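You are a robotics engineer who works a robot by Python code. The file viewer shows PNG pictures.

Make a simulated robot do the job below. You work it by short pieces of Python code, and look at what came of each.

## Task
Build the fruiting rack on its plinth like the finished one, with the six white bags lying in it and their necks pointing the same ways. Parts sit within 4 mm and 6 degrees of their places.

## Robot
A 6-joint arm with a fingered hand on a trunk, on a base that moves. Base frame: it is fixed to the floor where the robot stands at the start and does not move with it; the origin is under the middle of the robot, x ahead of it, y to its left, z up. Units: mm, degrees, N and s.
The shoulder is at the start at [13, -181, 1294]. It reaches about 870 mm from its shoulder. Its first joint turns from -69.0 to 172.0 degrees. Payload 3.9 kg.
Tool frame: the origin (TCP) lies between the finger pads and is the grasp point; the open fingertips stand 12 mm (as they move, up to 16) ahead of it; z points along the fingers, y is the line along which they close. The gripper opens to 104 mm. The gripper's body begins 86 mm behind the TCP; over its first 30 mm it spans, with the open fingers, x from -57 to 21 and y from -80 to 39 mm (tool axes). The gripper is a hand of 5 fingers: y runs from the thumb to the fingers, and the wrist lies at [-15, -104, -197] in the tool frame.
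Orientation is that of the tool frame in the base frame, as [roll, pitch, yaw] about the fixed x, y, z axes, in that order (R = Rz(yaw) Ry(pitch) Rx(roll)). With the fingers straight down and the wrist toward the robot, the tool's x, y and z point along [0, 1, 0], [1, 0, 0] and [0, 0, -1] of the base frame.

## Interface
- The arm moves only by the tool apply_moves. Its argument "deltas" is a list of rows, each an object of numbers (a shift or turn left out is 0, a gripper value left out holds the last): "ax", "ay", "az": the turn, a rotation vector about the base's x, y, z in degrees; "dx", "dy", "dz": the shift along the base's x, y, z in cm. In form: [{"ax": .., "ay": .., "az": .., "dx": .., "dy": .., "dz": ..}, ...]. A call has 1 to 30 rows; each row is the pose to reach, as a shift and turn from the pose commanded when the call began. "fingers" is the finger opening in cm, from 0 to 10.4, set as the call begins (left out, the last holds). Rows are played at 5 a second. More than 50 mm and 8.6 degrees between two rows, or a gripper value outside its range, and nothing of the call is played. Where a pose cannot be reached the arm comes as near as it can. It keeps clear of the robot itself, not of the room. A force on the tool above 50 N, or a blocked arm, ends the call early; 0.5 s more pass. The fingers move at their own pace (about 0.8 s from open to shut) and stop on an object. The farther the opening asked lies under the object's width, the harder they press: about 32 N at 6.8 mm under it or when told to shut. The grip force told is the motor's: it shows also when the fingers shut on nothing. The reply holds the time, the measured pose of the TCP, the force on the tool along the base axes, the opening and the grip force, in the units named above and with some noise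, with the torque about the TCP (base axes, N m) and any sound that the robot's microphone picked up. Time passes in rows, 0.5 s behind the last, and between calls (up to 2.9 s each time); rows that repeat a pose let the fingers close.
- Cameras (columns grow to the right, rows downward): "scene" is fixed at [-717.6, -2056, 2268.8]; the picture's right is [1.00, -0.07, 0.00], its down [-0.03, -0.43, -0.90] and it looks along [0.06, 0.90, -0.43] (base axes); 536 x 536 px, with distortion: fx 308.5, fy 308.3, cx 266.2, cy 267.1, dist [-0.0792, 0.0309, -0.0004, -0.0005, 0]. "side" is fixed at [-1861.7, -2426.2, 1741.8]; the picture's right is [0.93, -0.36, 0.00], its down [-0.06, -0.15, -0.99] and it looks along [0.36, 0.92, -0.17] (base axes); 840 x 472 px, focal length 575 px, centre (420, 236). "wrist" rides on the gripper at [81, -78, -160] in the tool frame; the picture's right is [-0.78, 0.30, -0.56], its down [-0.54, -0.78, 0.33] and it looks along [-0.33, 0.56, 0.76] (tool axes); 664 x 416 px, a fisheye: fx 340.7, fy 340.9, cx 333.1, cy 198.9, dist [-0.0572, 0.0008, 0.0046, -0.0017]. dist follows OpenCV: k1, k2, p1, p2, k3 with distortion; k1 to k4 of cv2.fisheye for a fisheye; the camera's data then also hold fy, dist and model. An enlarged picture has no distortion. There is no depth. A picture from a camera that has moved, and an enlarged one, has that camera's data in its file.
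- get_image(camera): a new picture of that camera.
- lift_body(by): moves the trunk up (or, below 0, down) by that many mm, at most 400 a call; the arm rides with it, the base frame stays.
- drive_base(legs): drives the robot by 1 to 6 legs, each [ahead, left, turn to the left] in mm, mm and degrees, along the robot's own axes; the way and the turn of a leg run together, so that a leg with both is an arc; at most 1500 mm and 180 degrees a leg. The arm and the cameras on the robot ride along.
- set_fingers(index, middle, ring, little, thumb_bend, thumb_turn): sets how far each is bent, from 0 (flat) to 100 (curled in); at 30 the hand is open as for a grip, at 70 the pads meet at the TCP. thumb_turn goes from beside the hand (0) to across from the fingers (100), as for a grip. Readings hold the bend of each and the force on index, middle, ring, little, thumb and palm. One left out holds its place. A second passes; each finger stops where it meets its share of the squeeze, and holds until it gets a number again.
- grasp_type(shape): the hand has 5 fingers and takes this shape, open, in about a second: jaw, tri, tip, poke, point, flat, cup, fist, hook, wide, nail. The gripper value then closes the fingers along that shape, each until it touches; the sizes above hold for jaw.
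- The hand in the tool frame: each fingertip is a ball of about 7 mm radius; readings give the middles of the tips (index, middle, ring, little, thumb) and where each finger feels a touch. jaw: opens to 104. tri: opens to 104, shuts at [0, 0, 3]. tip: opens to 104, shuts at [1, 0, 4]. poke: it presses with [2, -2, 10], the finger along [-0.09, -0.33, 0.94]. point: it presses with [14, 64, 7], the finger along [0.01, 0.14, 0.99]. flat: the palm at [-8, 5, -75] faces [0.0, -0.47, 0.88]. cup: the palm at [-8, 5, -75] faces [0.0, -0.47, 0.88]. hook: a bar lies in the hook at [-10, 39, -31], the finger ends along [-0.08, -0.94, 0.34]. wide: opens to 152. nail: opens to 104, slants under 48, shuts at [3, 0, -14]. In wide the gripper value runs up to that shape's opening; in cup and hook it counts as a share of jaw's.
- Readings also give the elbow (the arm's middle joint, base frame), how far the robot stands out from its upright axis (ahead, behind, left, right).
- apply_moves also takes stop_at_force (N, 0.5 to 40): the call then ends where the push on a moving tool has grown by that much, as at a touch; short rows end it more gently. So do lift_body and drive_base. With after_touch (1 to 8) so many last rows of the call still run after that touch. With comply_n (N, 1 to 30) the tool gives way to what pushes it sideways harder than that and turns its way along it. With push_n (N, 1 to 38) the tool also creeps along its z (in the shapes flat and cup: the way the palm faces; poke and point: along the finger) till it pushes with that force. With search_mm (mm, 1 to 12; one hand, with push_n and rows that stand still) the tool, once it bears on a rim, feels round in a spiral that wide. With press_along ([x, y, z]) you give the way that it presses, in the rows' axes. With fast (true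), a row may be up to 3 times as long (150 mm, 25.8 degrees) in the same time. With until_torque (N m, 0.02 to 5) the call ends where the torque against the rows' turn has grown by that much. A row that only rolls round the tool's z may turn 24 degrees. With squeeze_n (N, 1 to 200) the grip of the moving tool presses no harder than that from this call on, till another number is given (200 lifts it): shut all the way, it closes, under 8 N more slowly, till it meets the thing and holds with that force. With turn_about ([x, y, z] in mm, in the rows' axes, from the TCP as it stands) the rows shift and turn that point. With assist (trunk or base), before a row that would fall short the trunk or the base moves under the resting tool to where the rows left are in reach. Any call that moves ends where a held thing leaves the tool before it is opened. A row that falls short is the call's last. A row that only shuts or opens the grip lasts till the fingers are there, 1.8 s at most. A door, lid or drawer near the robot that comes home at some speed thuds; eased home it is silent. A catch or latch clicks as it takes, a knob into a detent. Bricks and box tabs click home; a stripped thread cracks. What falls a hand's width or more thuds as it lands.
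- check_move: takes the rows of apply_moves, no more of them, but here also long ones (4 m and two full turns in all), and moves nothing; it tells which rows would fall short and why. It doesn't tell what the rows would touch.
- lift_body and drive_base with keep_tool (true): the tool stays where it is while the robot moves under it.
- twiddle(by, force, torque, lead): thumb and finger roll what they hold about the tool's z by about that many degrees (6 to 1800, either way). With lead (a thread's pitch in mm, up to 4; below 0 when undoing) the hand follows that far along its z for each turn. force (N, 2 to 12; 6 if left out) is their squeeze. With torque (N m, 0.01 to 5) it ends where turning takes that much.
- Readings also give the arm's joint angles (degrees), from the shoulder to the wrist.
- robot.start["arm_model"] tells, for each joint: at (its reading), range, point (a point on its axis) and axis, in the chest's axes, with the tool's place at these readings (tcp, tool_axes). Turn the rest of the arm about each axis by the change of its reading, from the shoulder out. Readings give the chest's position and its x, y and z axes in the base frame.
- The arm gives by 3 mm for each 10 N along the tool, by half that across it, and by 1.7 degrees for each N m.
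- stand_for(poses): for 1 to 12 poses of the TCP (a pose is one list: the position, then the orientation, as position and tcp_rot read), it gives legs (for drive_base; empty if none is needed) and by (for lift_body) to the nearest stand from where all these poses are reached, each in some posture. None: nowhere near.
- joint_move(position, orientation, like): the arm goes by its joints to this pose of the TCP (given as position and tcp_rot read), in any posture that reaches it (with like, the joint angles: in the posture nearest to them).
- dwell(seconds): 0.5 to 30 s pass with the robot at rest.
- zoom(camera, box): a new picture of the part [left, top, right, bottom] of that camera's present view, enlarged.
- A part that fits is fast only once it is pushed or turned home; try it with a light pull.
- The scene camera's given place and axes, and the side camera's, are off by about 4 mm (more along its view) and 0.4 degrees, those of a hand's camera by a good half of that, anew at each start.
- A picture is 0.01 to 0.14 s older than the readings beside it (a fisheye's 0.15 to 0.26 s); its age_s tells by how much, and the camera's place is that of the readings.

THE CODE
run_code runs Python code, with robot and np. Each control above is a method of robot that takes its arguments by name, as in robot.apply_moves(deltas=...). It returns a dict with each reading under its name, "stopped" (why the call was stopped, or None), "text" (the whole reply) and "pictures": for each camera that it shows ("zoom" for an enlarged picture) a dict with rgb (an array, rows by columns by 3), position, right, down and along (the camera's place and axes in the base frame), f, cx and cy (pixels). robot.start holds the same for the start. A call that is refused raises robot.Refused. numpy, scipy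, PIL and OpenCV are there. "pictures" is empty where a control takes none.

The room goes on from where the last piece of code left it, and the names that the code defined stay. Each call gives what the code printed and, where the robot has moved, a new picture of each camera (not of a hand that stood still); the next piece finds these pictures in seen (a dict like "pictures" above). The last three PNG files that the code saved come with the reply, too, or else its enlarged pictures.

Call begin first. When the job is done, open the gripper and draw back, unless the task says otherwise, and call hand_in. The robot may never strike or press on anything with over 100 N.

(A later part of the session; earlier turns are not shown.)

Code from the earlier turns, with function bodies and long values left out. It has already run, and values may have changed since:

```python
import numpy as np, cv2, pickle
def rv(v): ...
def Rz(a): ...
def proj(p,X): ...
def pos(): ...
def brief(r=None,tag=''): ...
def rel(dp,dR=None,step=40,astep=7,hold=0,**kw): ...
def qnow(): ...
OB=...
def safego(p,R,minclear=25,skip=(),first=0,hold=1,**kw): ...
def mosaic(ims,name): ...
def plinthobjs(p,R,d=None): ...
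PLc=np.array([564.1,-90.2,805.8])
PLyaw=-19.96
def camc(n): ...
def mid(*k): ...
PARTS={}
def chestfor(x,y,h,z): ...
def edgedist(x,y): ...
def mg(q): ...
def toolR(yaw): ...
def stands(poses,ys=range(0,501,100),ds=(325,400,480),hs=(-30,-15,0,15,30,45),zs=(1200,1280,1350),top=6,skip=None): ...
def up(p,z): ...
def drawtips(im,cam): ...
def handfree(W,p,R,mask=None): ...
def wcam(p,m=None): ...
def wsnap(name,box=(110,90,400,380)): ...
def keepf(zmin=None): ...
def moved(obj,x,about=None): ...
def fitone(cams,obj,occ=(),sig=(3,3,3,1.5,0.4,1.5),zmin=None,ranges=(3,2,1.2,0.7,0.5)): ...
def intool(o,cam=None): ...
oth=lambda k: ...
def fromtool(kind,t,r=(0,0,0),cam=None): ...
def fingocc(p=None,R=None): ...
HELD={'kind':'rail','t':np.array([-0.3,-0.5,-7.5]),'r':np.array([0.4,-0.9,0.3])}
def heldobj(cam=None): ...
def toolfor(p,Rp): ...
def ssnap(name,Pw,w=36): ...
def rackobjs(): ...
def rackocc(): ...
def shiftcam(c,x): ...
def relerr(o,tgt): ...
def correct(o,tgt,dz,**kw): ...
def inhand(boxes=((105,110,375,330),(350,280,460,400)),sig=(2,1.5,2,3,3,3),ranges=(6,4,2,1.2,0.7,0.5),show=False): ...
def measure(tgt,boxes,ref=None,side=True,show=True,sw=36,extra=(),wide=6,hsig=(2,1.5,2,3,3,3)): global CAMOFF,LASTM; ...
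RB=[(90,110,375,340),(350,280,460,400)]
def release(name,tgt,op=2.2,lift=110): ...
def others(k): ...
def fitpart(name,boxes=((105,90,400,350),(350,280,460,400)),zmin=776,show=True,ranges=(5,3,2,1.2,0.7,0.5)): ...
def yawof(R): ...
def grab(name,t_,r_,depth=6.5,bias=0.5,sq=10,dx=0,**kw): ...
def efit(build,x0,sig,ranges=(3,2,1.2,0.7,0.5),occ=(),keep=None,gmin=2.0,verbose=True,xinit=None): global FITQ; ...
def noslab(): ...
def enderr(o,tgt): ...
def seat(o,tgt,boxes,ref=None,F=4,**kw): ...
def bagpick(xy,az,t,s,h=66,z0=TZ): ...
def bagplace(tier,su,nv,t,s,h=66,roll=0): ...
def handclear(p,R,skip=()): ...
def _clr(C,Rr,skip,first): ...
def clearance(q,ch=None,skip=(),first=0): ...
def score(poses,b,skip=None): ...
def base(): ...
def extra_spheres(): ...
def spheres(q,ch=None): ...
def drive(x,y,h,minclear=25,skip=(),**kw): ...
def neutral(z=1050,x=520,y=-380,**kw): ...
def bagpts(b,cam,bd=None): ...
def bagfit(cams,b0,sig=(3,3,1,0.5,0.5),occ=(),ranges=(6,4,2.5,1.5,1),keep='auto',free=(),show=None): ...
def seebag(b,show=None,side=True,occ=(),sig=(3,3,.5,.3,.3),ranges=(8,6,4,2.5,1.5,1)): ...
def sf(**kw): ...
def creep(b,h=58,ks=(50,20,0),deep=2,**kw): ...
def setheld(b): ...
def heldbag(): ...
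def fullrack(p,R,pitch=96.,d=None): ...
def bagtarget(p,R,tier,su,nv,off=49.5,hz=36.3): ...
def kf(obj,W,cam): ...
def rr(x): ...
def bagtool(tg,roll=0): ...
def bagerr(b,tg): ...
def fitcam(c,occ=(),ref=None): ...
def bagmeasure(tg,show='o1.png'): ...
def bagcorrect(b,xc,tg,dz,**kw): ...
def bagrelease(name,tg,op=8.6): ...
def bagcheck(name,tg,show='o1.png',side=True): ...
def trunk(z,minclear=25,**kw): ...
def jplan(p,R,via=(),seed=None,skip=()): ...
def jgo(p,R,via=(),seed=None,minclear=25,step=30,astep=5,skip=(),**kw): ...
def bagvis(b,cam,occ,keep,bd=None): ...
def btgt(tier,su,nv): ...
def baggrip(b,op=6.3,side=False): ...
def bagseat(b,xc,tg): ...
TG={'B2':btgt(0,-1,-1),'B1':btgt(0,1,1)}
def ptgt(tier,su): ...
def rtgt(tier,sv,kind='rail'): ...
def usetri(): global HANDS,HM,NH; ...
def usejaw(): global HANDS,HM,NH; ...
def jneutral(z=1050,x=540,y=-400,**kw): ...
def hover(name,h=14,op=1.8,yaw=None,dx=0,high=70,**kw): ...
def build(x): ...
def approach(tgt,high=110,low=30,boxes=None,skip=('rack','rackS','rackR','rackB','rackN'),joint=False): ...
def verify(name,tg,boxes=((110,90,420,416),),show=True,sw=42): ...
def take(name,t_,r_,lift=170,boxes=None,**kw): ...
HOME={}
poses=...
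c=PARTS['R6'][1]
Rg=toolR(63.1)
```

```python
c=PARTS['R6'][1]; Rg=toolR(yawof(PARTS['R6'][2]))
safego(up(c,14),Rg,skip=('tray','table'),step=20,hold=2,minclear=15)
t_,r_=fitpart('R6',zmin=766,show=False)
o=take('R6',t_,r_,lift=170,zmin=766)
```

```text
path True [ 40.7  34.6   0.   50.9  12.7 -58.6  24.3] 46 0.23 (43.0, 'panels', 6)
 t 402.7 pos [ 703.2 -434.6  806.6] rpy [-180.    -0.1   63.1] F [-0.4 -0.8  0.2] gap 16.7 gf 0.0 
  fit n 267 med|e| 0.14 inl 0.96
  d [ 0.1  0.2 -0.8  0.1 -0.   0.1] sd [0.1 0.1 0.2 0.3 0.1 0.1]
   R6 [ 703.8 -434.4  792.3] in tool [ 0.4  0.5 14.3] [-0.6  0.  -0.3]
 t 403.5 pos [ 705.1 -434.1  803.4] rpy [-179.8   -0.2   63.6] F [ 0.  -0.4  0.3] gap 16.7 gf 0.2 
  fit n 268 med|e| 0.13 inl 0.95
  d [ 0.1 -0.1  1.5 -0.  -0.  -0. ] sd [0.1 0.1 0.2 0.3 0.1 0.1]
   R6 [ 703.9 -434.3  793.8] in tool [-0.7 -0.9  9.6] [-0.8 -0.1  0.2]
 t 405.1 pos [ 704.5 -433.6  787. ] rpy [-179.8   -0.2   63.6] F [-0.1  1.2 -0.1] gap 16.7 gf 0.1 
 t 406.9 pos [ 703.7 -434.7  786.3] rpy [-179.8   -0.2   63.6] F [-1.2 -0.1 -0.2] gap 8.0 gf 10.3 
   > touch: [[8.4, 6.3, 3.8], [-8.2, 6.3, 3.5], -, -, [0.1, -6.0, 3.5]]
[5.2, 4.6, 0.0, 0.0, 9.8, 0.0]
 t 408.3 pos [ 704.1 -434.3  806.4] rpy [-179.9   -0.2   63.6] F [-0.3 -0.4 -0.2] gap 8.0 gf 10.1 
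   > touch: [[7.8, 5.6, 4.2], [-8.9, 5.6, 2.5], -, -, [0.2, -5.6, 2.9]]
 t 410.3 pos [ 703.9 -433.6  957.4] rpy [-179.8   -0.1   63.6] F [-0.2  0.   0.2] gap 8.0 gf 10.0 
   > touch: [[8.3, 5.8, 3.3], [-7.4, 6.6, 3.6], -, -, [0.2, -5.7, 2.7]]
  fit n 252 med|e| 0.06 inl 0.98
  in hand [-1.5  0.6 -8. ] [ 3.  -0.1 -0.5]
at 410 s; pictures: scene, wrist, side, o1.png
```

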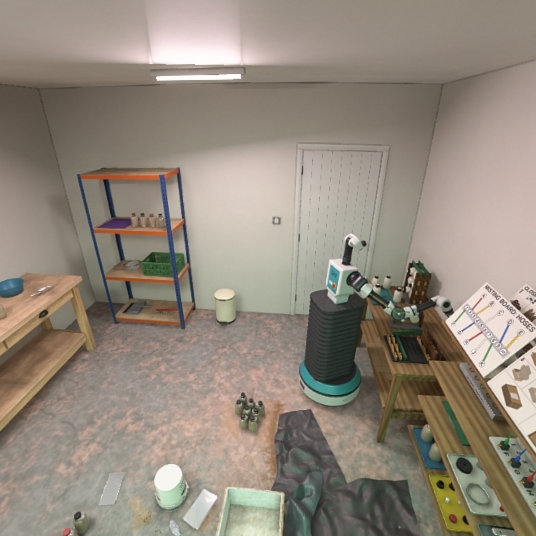

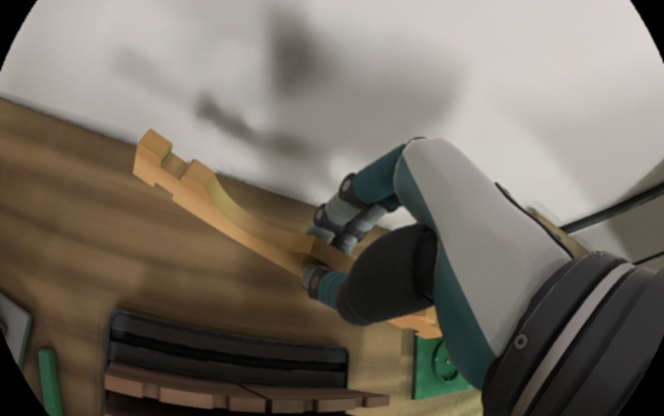

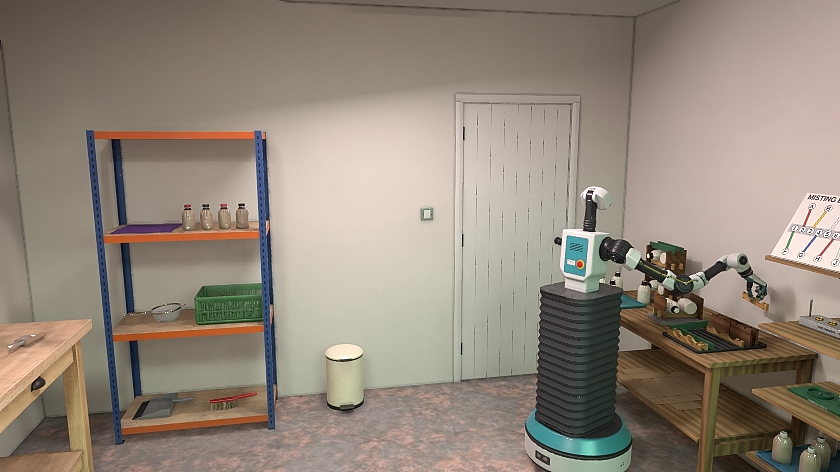

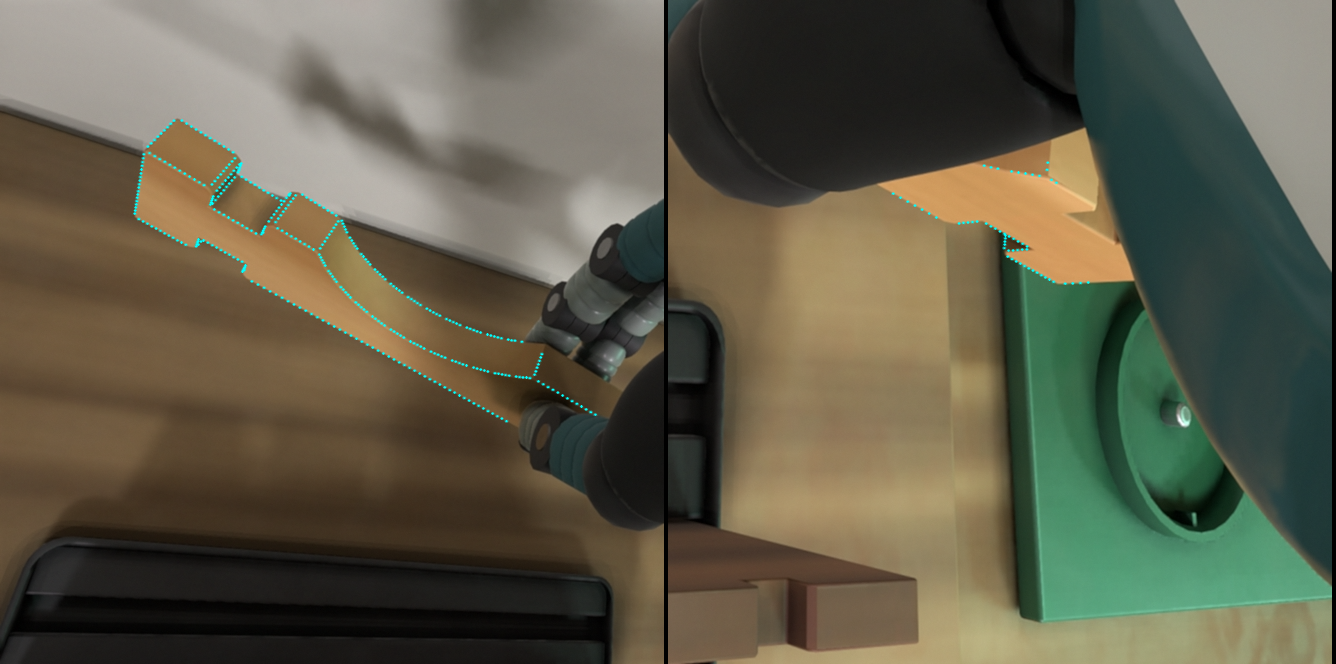

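```python
trunk(1350)
safego(np.array([590,-290,1090.]),toolR(110),step=30,astep=5)
drive(15,170,15)
tgt=rtgt(1,1)
SK=('rack','rackS','rackR','rackB','rackN','rackP','rackP2')
approach(tgt,high=110,low=34,skip=SK)
o=measure(tgt,RB,ref=noslab(),sw=40); print(enderr(o,tgt))
```

```text
t 412.7 pos [ 705.  -434.1 1106.1] rpy [-179.8   -0.2   63.6] F [-0.2  0.5 -0.8] gap 7.6 gf 9.7 
   > touch: [[8.2, 5.4, 4.0], [-8.8, 6.0, 2.9], -, -, [-0.3, -6.4, 1.8]]
chest [-22.4, -8.8, 1350.7] [-454.0, 3.0]
path True [ 16.3  52.4   0.  106.   51.9 -78.8   8.3] 33 0.22 (90.0, 'wall', 4)
 t 416.0 pos [ 589.6 -292.1 1090.8] rpy [179.7  -0.1 110. ] F [ 0.3 -0.6  0.2] gap 7.0 gf 9.9 
   > touch: [[9.3, 5.2, 4.4], [-9.2, 4.7, 3.4], -, -, [-0.5, -6.4, 2.4]]
drive ((165.0, 'rackP', 29), 'turn first')
 t 418.2 pos [ 599.8 -124.1 1091.9] rpy [179.8   0.  110. ] F [-0.8  0.1  0.1] gap 5.7 gf 10.2 
   > touch: [[9.1, 6.2, 4.3], [-9.3, 6.2, 3.2], -, -, [0.4, -6.5, 3.5]]
base [17.1, 170.6, 15.1]
path True [ 20.1  45.    0.   93.6  76.6 -85.9 -46.5] 29 0.21 (92.0, 'rackP', 28)
 t 420.9 pos [ 572.1  -62.7 1021.3] rpy [177.1  -0.1 159.5] F [-0.3  0.2 -0.5] gap 5.7 gf 9.4 
   > touch: [[8.7, 5.4, 4.2], [-9.5, 5.7, 2.7], -, -, [0.0, -5.6, 3.3]]
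  fit n 254 med|e| 0.06 inl 0.96
  in hand [-1.3 -0.8 -7.9] [-0.3 -0.6 -0.9]
path True [ 19.5  36.9   0.   85.5  66.6 -84.9 -53.8] 29 0.3 (154.0, 'table', 28)
 t 422.8 pos [574.1 -61.2 945.7] rpy [-179.8   -0.6  159.3] F [-0.5  0.1 -0.4] gap 6.2 gf 10.2 
   > touch: [[9.0, 4.8, 3.9], [-9.7, 5.3, 3.5], -, -, [0.4, -7.0, 2.9]]
  fit n 259 med|e| 0.05 inl 0.94
  fit n 588 med|e| 0.13 inl 0.78
  wrist only [ 0.2  0.5 33.8] [ 0.5 -0.7 -0.7]
  fit n 1872 med|e| 0.15 inl 0.81
  in hand [-1.9 -0.8 -7.6] [ 0.6  0.8 -0.2] camoff [-2.1 -1.7 -0.1  0.3 -0.5 -0. ] side [-0.3  0.2 -0.5]
  ERR shift [-0.1  0.5 33.4] turn [ 0.4 -1.  -0.6]
[[ 0.4 -0.4 35.2]
 [ 0.5  1.8 31.7]]
at 423 s; pictures: scene, wrist, side, o1.png, o2.png
```

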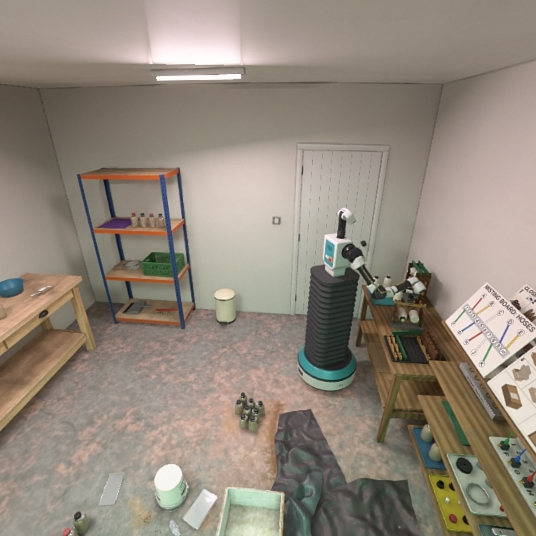

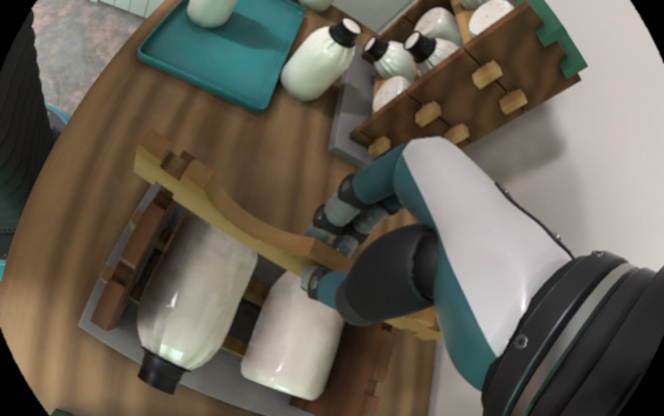

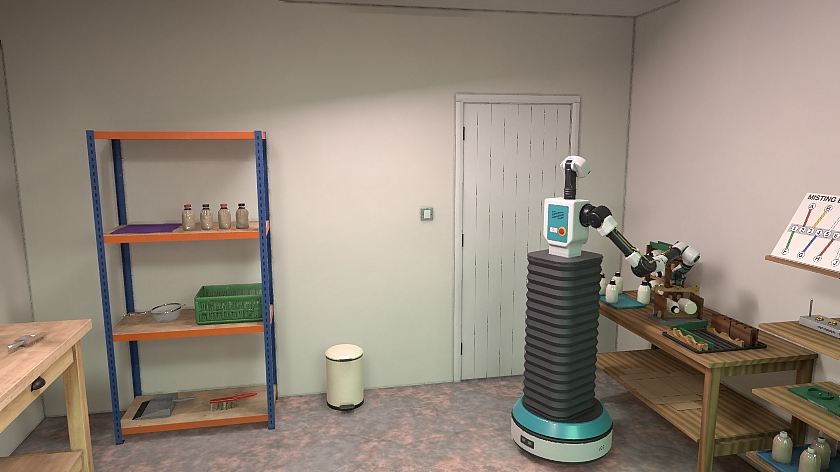

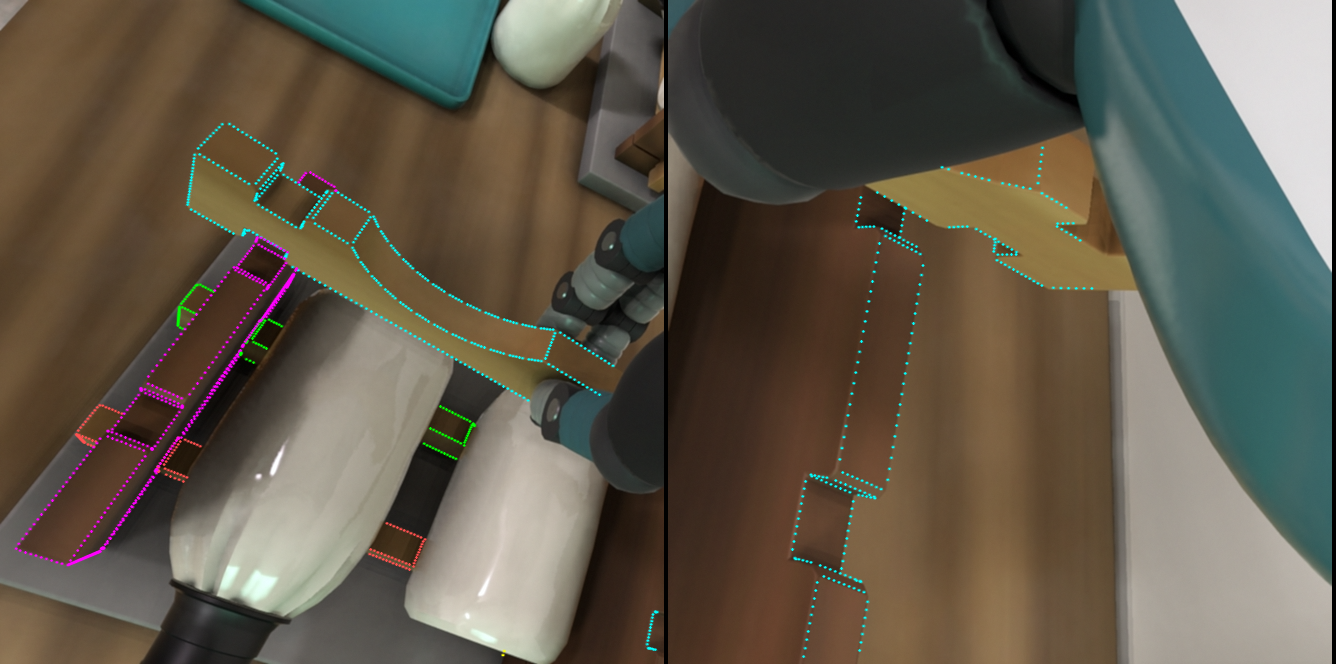

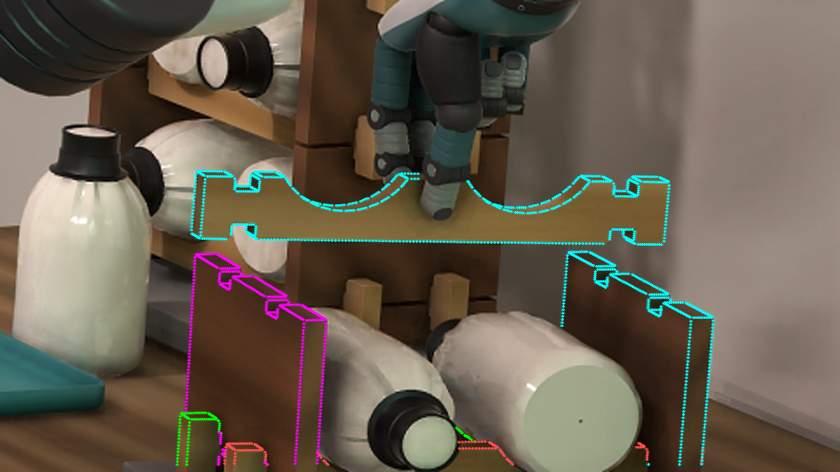

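```python
o=seat(o,tgt,RB,sw=40)
```

```text
t 424.3 pos [574.4 -61.3 932. ] rpy [179.7   0.2 159.8] F [ 0.1  0.3 -1. ] gap 6.1 gf 10.0 
   > touch: [[9.3, 5.2, 4.2], [-8.7, 5.0, 3.6], -, -, [0.2, -7.2, 2.4]]
  fit n 250 med|e| 0.05 inl 0.94
  fit n 558 med|e| 0.13 inl 0.84
  wrist only [-0.3 -0.1 20.5] [ 0.3  0.3 -0.3]
  fit n 1833 med|e| 0.17 inl 0.80
  in hand [-2.  -0.8 -7.5] [ 0.6  0.9 -0.2] camoff [-1.5 -1.3  0.3 -0.  -0.5 -0.1] side [-0.3  0.3 -1. ]
  ERR shift [-0.7 -0.1 20.1] turn [ 0.1 -0.2 -0.1]
  ends [-0.6 -0.3 20.3 -0.6  0.2 19.8]
 t 425.7 pos [571.3 -61.3 923.9] rpy [179.5   0.7 159.8] F [ 0.4  0.1 -1. ] gap 5.8 gf 9.8 
   > touch: [[9.6, 4.9, 3.8], [-9.0, 4.7, 4.1], -, -, [-0.2, -7.4, 3.0]]
  fit n 246 med|e| 0.06 inl 0.93
  fit n 551 med|e| 0.13 inl 0.85
  wrist only [ 1.   0.6 11.4] [-1.   1.1  0.4]
  fit n 1803 med|e| 0.16 inl 0.80
  in hand [-2.  -1.3 -7.7] [-0.6  0.5 -0.7] camoff [ 0.3 -1.2 -0.6 -0.  -0.5 -0. ] side [-0.4  0.1 -0.8]
  ERR shift [ 0.6  0.8 11.3] turn [-1.2  0.7  0.5]
  ends [ 0.2  0.9 10.1  0.3 -0.6 12.5]
 t 428.1 pos [572.2 -60.5 913.1] rpy [179.6   0.8 159.8] F [-0.6 -0.9  2.9] gap 5.8 gf 10.4 
   > touch: [[8.9, 5.0, 4.3], [-8.8, 6.1, 4.4], -, -, [0.3, -6.1, 3.5]]
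  fit n 232 med|e| 0.11 inl 0.93
  fit n 530 med|e| 0.15 inl 0.84
  wrist only [ 0.9  0.6 -0.1] [-0.2  0.4  0. ]
  fit n 1738 med|e| 0.16 inl 0.80
  in hand [-2.2 -1.1 -8.4] [ 0.7  1.1 -0.4] camoff [-0.7 -2.1 -1.5  0.  -0.3 -0. ] side [-0.4  0.3 -1.2]
  ERR shift [0.5 0.7 0.2] turn [0.1 0.  0.1]
  FINAL ends [0.5 1.  0.2 0.5 0.5 0.2]
at 428 s; pictures: scene, wrist, side, o1.png, o2.png
```

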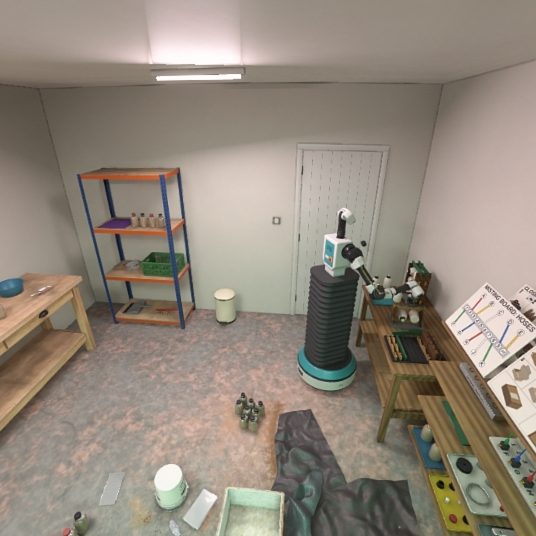

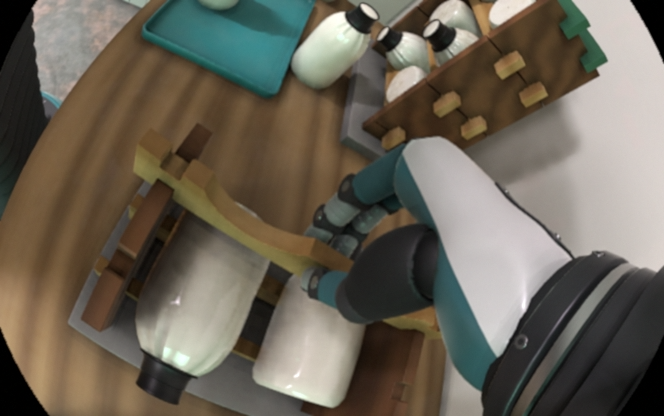

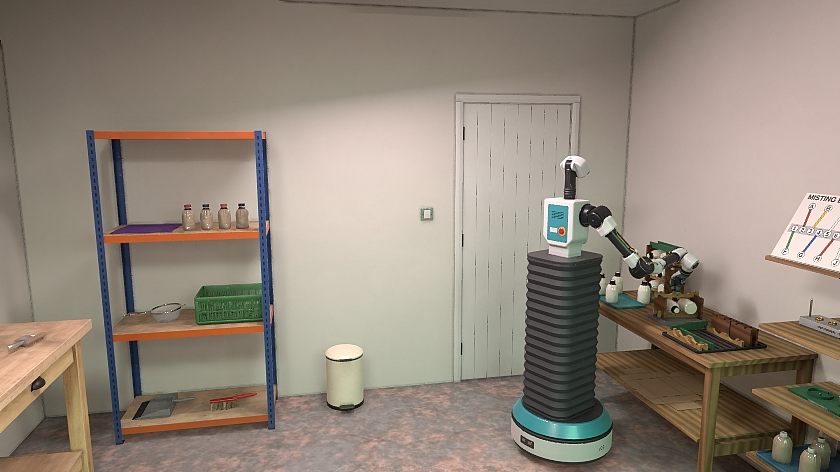

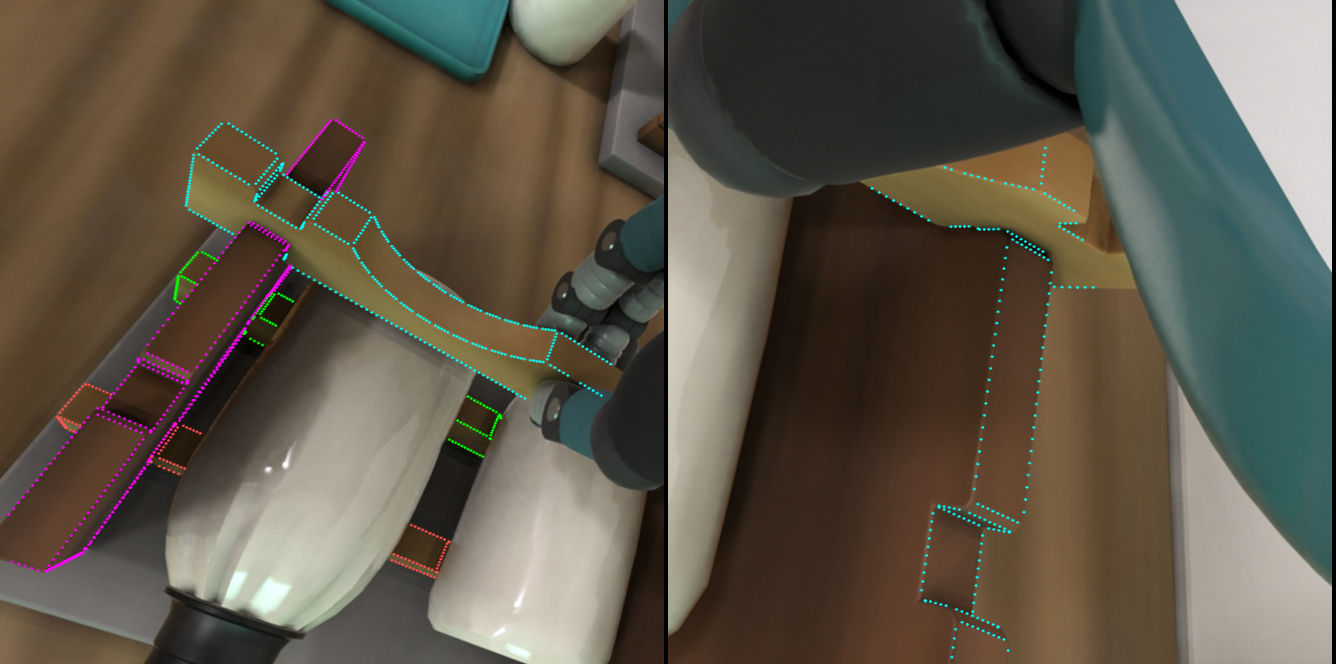

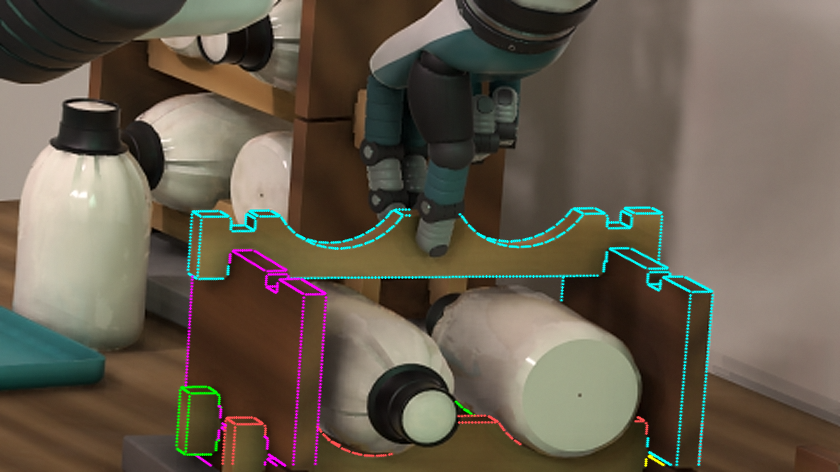

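```python
release('R6',tgt,lift=90); HELD['kind']=None; TG['R6']=tgt
verify('R6',tgt)
def rackbox(name,c,h): OB[name]=(np.array(c,float),PLyaw,np.array(h,float))
rackbox('rackR1',PLc+[0,0,97],[123,34,17])
SK=SK+('rackR1',)
brief(rel([0,0,70],step=25))
c=PARTS['T1'][1]; TD=Rz(80.5-90)@np.array([1,0,0.]); Rg=toolR(80.5)
poses=[(up(c+TD*d,h),Rg) for d in(-32,0,64.6) for h in(-6,140)]
print(stands(poses,ys=(0,50,100,150),ds=(330,400,470),hs=(-15,-8,0,8),zs=(1300,1345),skip=('tray',),top=8))
```

```text
t 429.9 pos [572.1 -61.9 909.2] rpy [179.6   0.7 159.9] F [-0.6  0.1  0.4] gap 20.6 gf 0.1 
 t 431.1 pos [573.9 -61.7 929.9] rpy [179.7   0.7 159.9] F [-0.1 -0.3  0.1] gap 20.6 gf 0.1 
 t 432.4 pos [571.9 -60.3 999.9] rpy [179.7   0.7 159.9] F [-0.5  0.  -0.4] gap 20.6 gf 0.0 
  fit n 994 med|e| 0.24 inl 0.66
  fit n 2152 med|e| 0.19 inl 0.75
  VERIFY R6 shift [0.6 0.6 0.2] turn [ 0.3 -0.   0.1]
 t 433.4 pos [ 570.4  -62.9 1070.2] rpy [179.7   0.7 159.9] F [ 0.5 -0.3  0.3] gap 20.6 gf 0.0 
[(np.float64(29.5), -75, 0, 0, 1345), (np.float64(29.1), -58, 100, -8, 1300), (np.float64(28.5), 13, 100, -15, 1345), (np.float64(27.9), -66, 50, -8, 1300), (np.float64(27.5), -146, 0, 0, 1300), (np.float64(26.3), -66, 50, -8, 1345), (np.float64(26.3), -146, 0, 8, 1345), (np.float64(26.2), 13, 100, -15, 1300)]
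at 433 s; pictures: scene, wrist, side, o1.png
```

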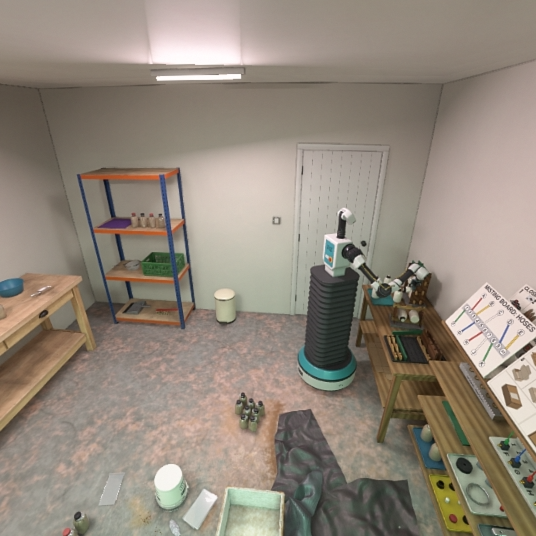

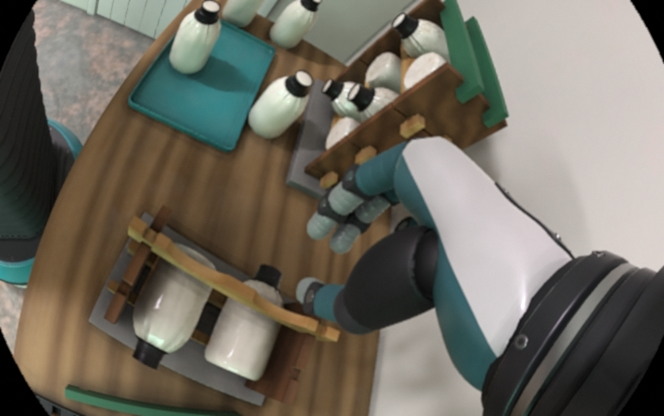

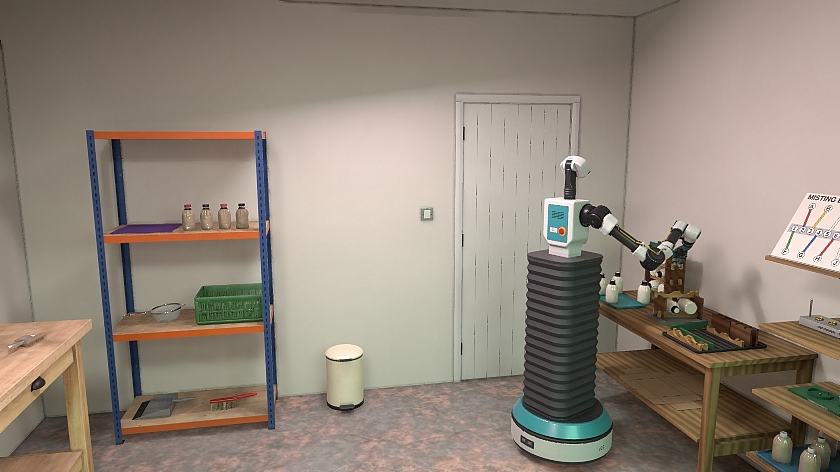

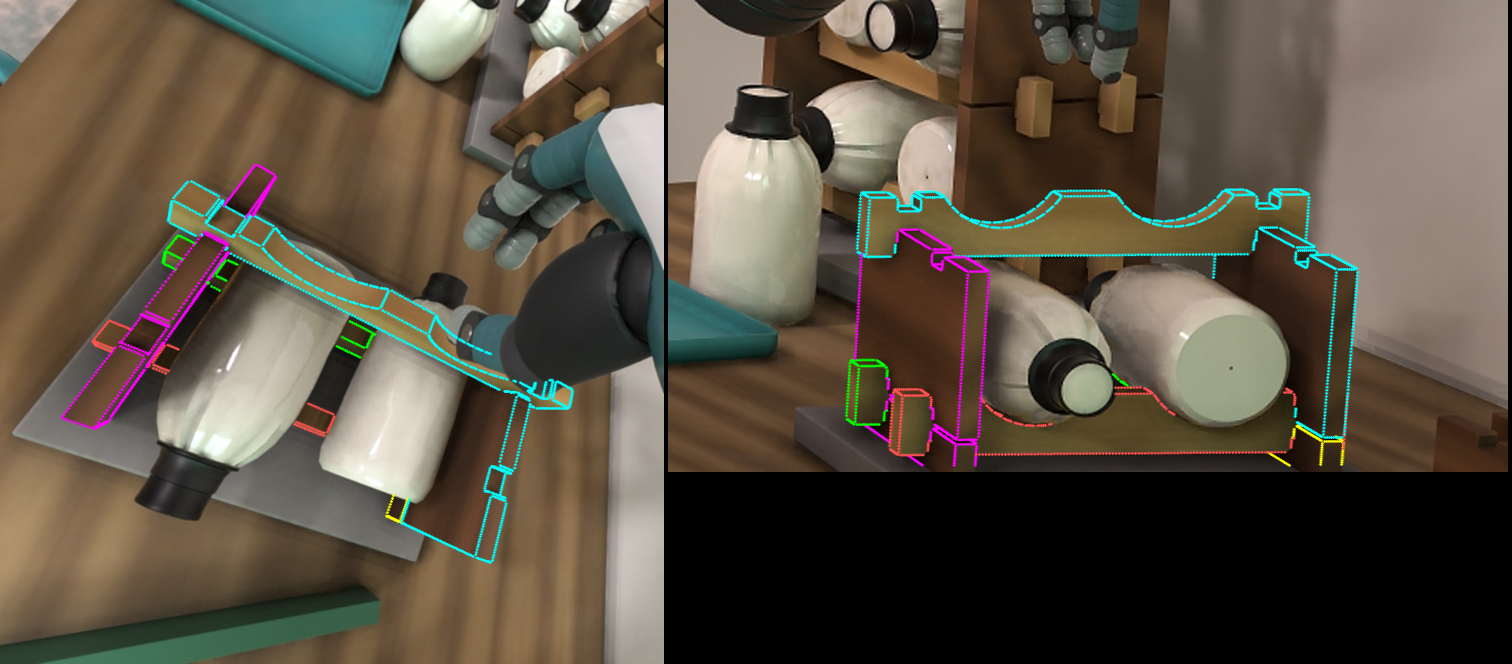

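```python
jneutral(z=1080,x=520,y=-400)
drive(-70,30,-3)
t_,r_=hover('T1',h=60,zmin=776)
```

```text
jplan [ 24.   36.5   0.  102.6  35.6 -87.1   7.4] clear (137.0, 'rackR1', 2) sv [0.3 0.3 0.3 0.3 0.3 0.3 0.3 0.3 0.3 0.3]
 t 436.7 pos [ 624.9  -84.6 1074.4] rpy [179.8  -0.1 105.1] F [-0.5 -0.8  0.3] gap 20.6 gf 0.0 
[ 24.1  36.1   0.  102.5  35.1 -87.    7.2]
drive ((148.0, 'rackR1', 1), 'turn first')
 t 440.1 pos [ 426.6 -398.3 1075.5] rpy [179.8  -0.1  87.1] F [-0.7 -0.7  0.2] gap 20.6 gf 0.0 
base [-70.6, 34.6, -3.0]
path True [  3.5  32.9   0.  100.2  25.7 -65.8  13. ] 34 0.31 (150.0, 'table', 2)
 t 441.8 pos [ 374.8 -395.3  925.1] rpy [180.   -0.1  80.8] F [-0.9 -0.2 -0.1] gap 17.1 gf 0.1 
path True [  3.9  27.2   0.   89.1  22.9 -56.3   7.3] 49 0.41 (231.0, 'rackP2', 12)
 t 443.3 pos [ 373.3 -394.3  856.8] rpy [-179.9    0.2   80.2] F [ 0.1  0.1 -0.3] gap 17.1 gf 0.1 
  fit n 155 med|e| 0.15 inl 0.98
  d [ 0.3  0.7  0.9 -0.5 -0.1 -0.1] sd [0.2 0.1 0.4 0.6 0.3 0.1]
   T1 [ 373.  -394.7  797.9] in tool [-0.2 -0.1 58.9] [-0.6  0.3 -0.2]
at 443 s; pictures: scene, wrist, side, o1.png
```

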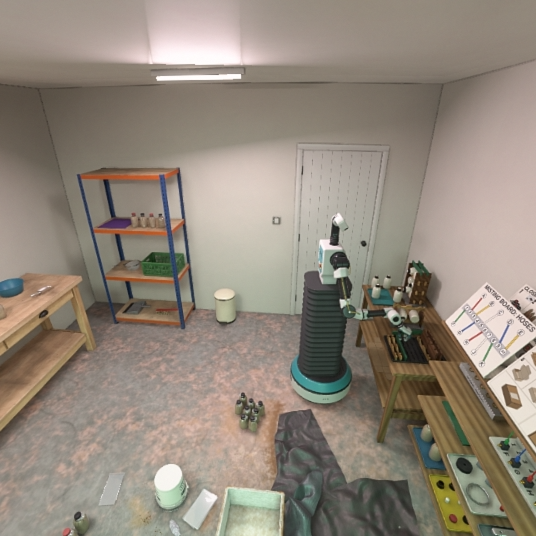

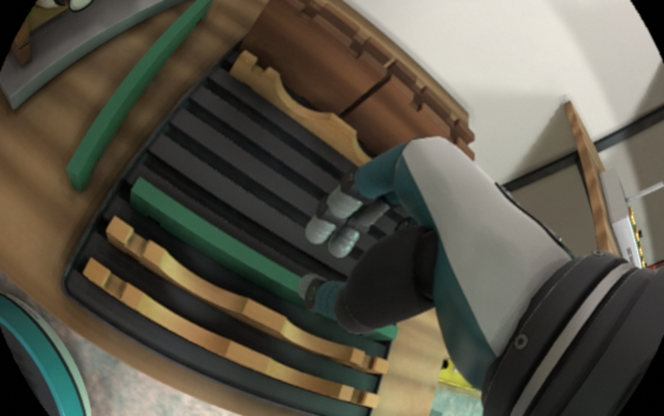

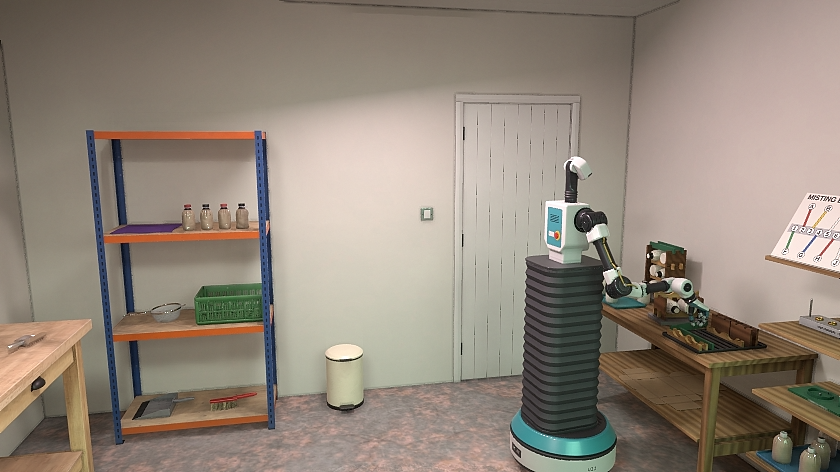

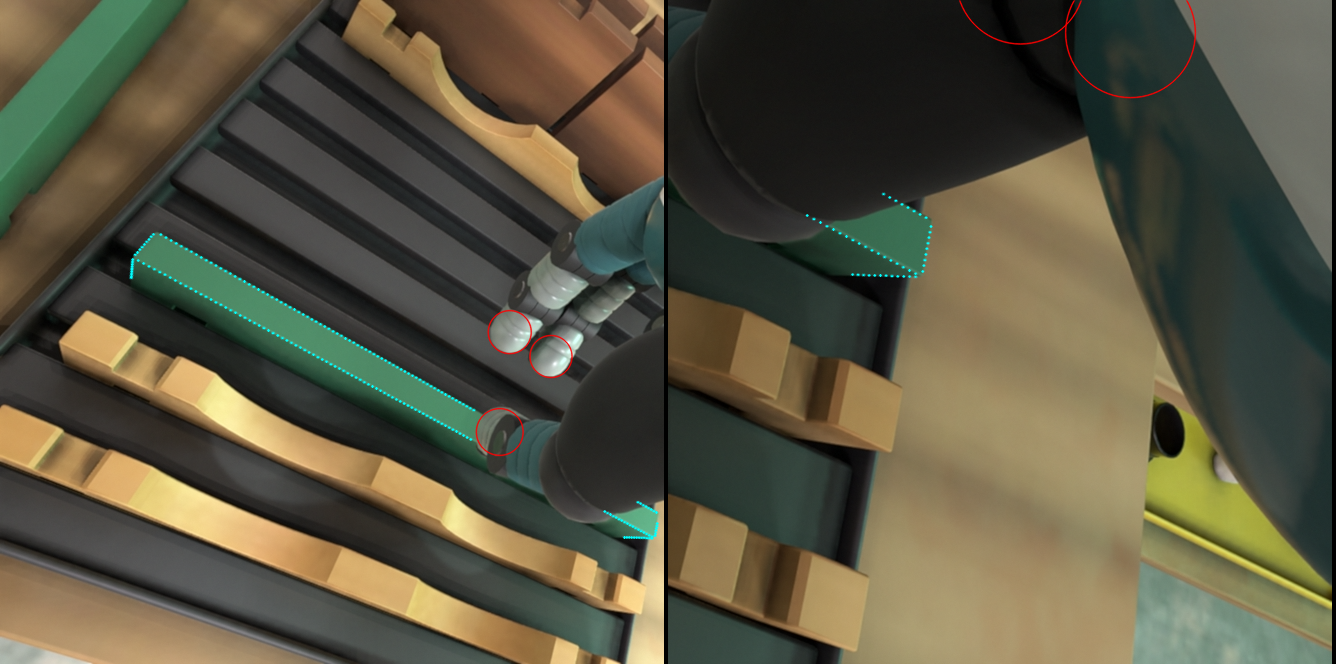

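```python
c=PARTS['T1'][1]; Rg=toolR(yawof(PARTS['T1'][2]))
safego(up(c,14),Rg,skip=('tray','table'),step=20,hold=2,minclear=15)
t_,r_=fitpart('T1',show=False)
o=take('T1',t_,r_,lift=45)
print(o[1],yawof(o[2]),HOME['T1'][1])
for k in('R4','R3','P3L','P3R'): print(k,HOME.get(k,[0,None])[1])
```

```text
path True [  5.2  23.9   0.   80.4  21.9 -49.5   3.5] 47 0.37 (126.0, 'panels', 4)
 t 444.3 pos [ 373.5 -394.8  811.3] rpy [-179.8    0.2   80.2] F [ 0.1 -0.6 -0.2] gap 17.1 gf 0.1 
  fit n 117 med|e| 0.07 inl 0.98
  d [-0.3 -0.7  1.1 -1.  -0.2  0.1] sd [0.3 0.3 0.6 0.6 0.3 0.1]
   T1 [ 373.6 -395.1  799.1] in tool [-0.3  0.2 12.2] [-1.7  0.5 -0.3]
 t 445.0 pos [ 374.2 -395.4  809.9] rpy [-179.9   -0.3   80.7] F [ 0.  -0.7 -0.3] gap 17.1 gf 0.0 
  fit n 118 med|e| 0.05 inl 0.99
  d [-1.3  0.5  1.2 -0.4 -0.1  0. ] sd [0.3 0.3 0.6 0.6 0.3 0.1]
   T1 [ 372.9 -396.3  800.2] in tool [-1.2 -1.1  9.7] [-2.   0.1  0.1]
 t 445.5 pos [ 373.  -395.   809.1] rpy [-179.9   -0.2   80.7] F [-0.1 -0.1  0.8] gap 17.1 gf 0.1 
 t 447.1 pos [ 372.1 -395.7  793.6] rpy [-179.9   -0.3   80.7] F [-0.2 -0.2  0.5] gap 17.1 gf 0.1 
 t 449.1 pos [ 372.2 -395.9  793.3] rpy [-179.9   -0.3   80.7] F [ 1.  -0.8  0.6] gap 6.5 gf 9.9 
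   > touch: [[8.1, 6.0, 4.3], [-8.5, 6.3, 3.6], -, -, [-0.2, -6.4, 3.2]]
[5.9, 4.3, 0.0, 0.0, 9.4, 0.0]
 t 450.7 pos [ 372.5 -396.   813.8] rpy [-179.9   -0.3   80.7] F [ 0.7  0.6 -0.5] gap 6.5 gf 10.1 
   > touch: [[9.4, 4.8, 3.9], [-9.0, 6.2, 3.7], -, -, [0.3, -5.7, 3.5]]
 t 451.6 pos [ 372.3 -395.3  840. ] rpy [-179.9   -0.3   80.7] F [ 0.3 -0.1 -0.8] gap 6.5 gf 10.9 
   > touch: [[8.8, 5.4, 5.3], [-9.0, 6.1, 3.2], -, -, [0.4, -5.6, 3.1]]
  fit n 179 med|e| 0.07 inl 0.98
  in hand [ 0.3 -1.7 -6.4] [-0.8 -0.3 -1.5]
[ 370.7 -394.8  846.5] 82.18209513390345 [ 372.9 -396.3  800.2]
R4 None
R3 None
P3L None
P3R [ 618.  -504.6  859. ]
at 452 s; pictures: scene, wrist, side, o1.png
```

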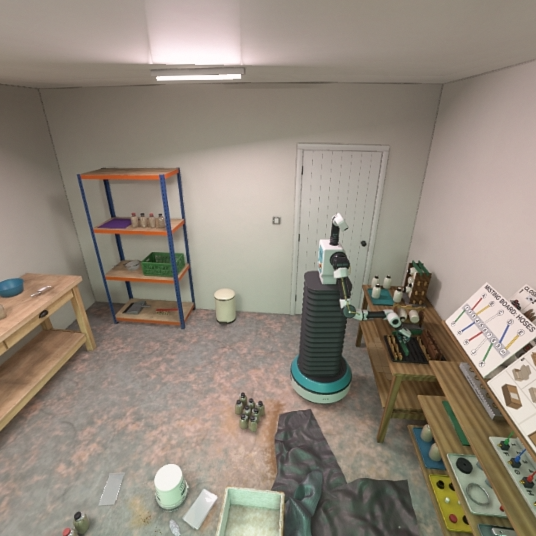

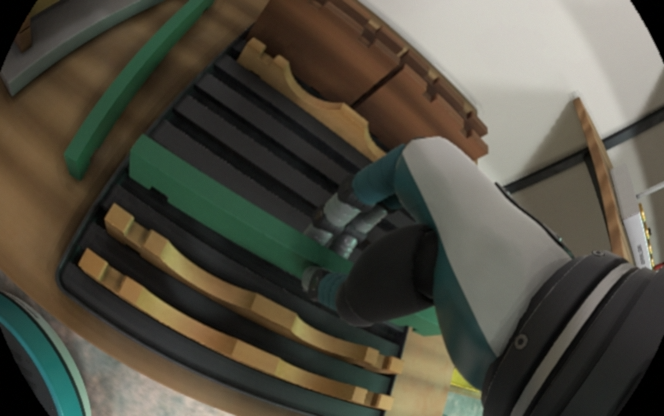

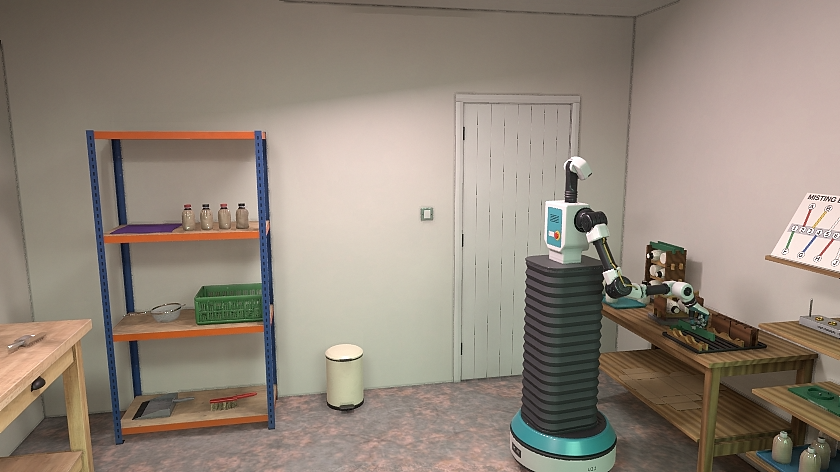

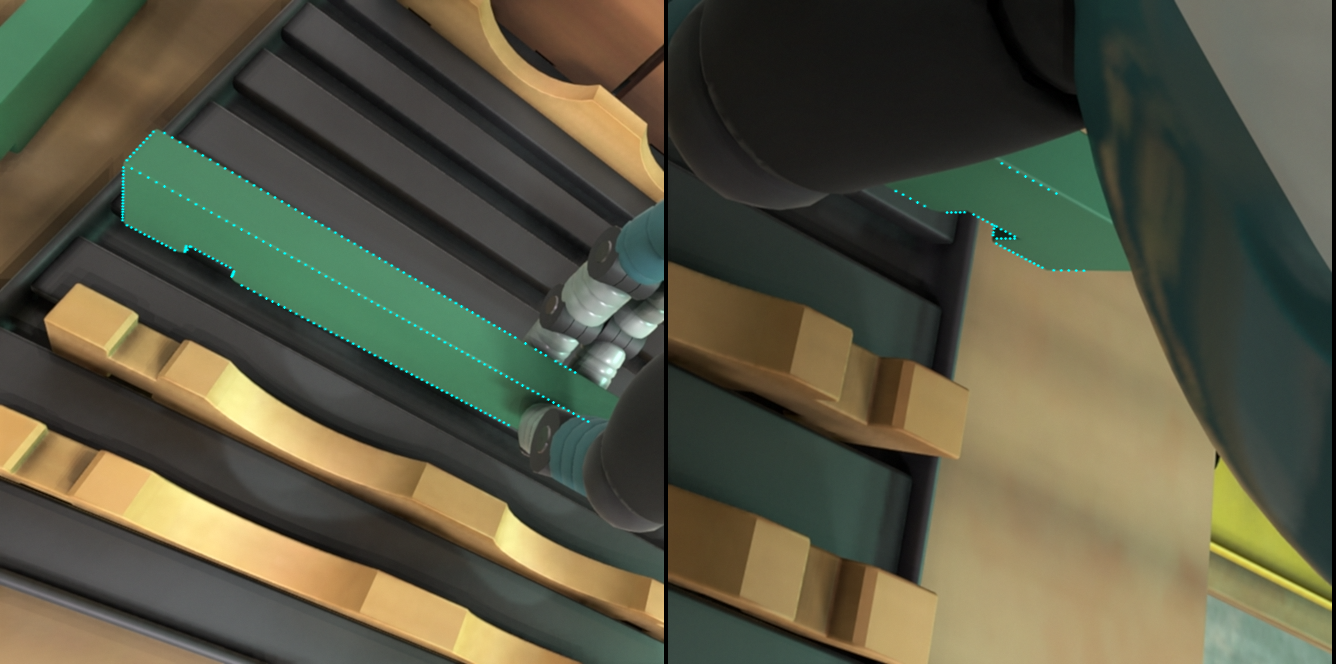

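```python
a1=wsnap('t1',(60,20,440,400))
TL=Rz(80.5)@np.array([1,0,0.]); T0=np.array([373.3,-395.3,0])
brief(rel(TD*64.6+[0,0,-10],rv([0,0,-1.5]),step=15,hold=2))
a2=wsnap('t2',(60,20,440,400))
o=inhand()
def ortho(c,z,dr=(-60,150),lr=(-150,160),s=3):
    dd=np.arange(dr[0],dr[1],1/s); ll=np.arange(lr[1],lr[0],-1/s); Dg,Lg=np.meshgrid(dd,ll)
    W=T0+Dg[...,None]*TD+Lg[...,None]*TL+[0,0,z]; uv=proj(c,W.reshape(-1,3)).reshape(Dg.shape+(2,)).astype(np.float32)
    im=cv2.remap(c['rgb'],uv[...,0],uv[...,1],cv2.INTER_LINEAR); im=(255*np.clip(im/110.,0,1)**0.8).astype(np.uint8)
    for d in np.arange(-32.3,150,32.3):
        x=int((d-dr[0])*s)
        for y in range(0,im.shape[0],12): im[y:y+4,x]=(255,0,0)
    return im
mosaic([ortho(a1,774),ortho(a2,774)],'o1.png')
print((o[1]-T0)@TD,(o[1]-T0)@TL,o[1],yawof(o[2]))
```

```text
t 453.4 pos [ 436.4 -406.7  828.7] rpy [180.   -0.2  79.4] F [0.3 0.  0. ] gap 6.5 gf 10.0 
   > touch: [[9.3, 5.1, 5.2], [-9.1, 6.4, 3.9], -, -, [0.5, -6.2, 2.8]]
  fit n 179 med|e| 0.08 inl 0.96
  in hand [ 0.1 -1.8 -6.7] [-0.8 -0.  -1.6]
62.281117032392636 -0.7611654684140611 [ 434.6 -406.3  835.4] 81.016391572343
at 453 s; pictures: scene, wrist, side, o1.png
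```

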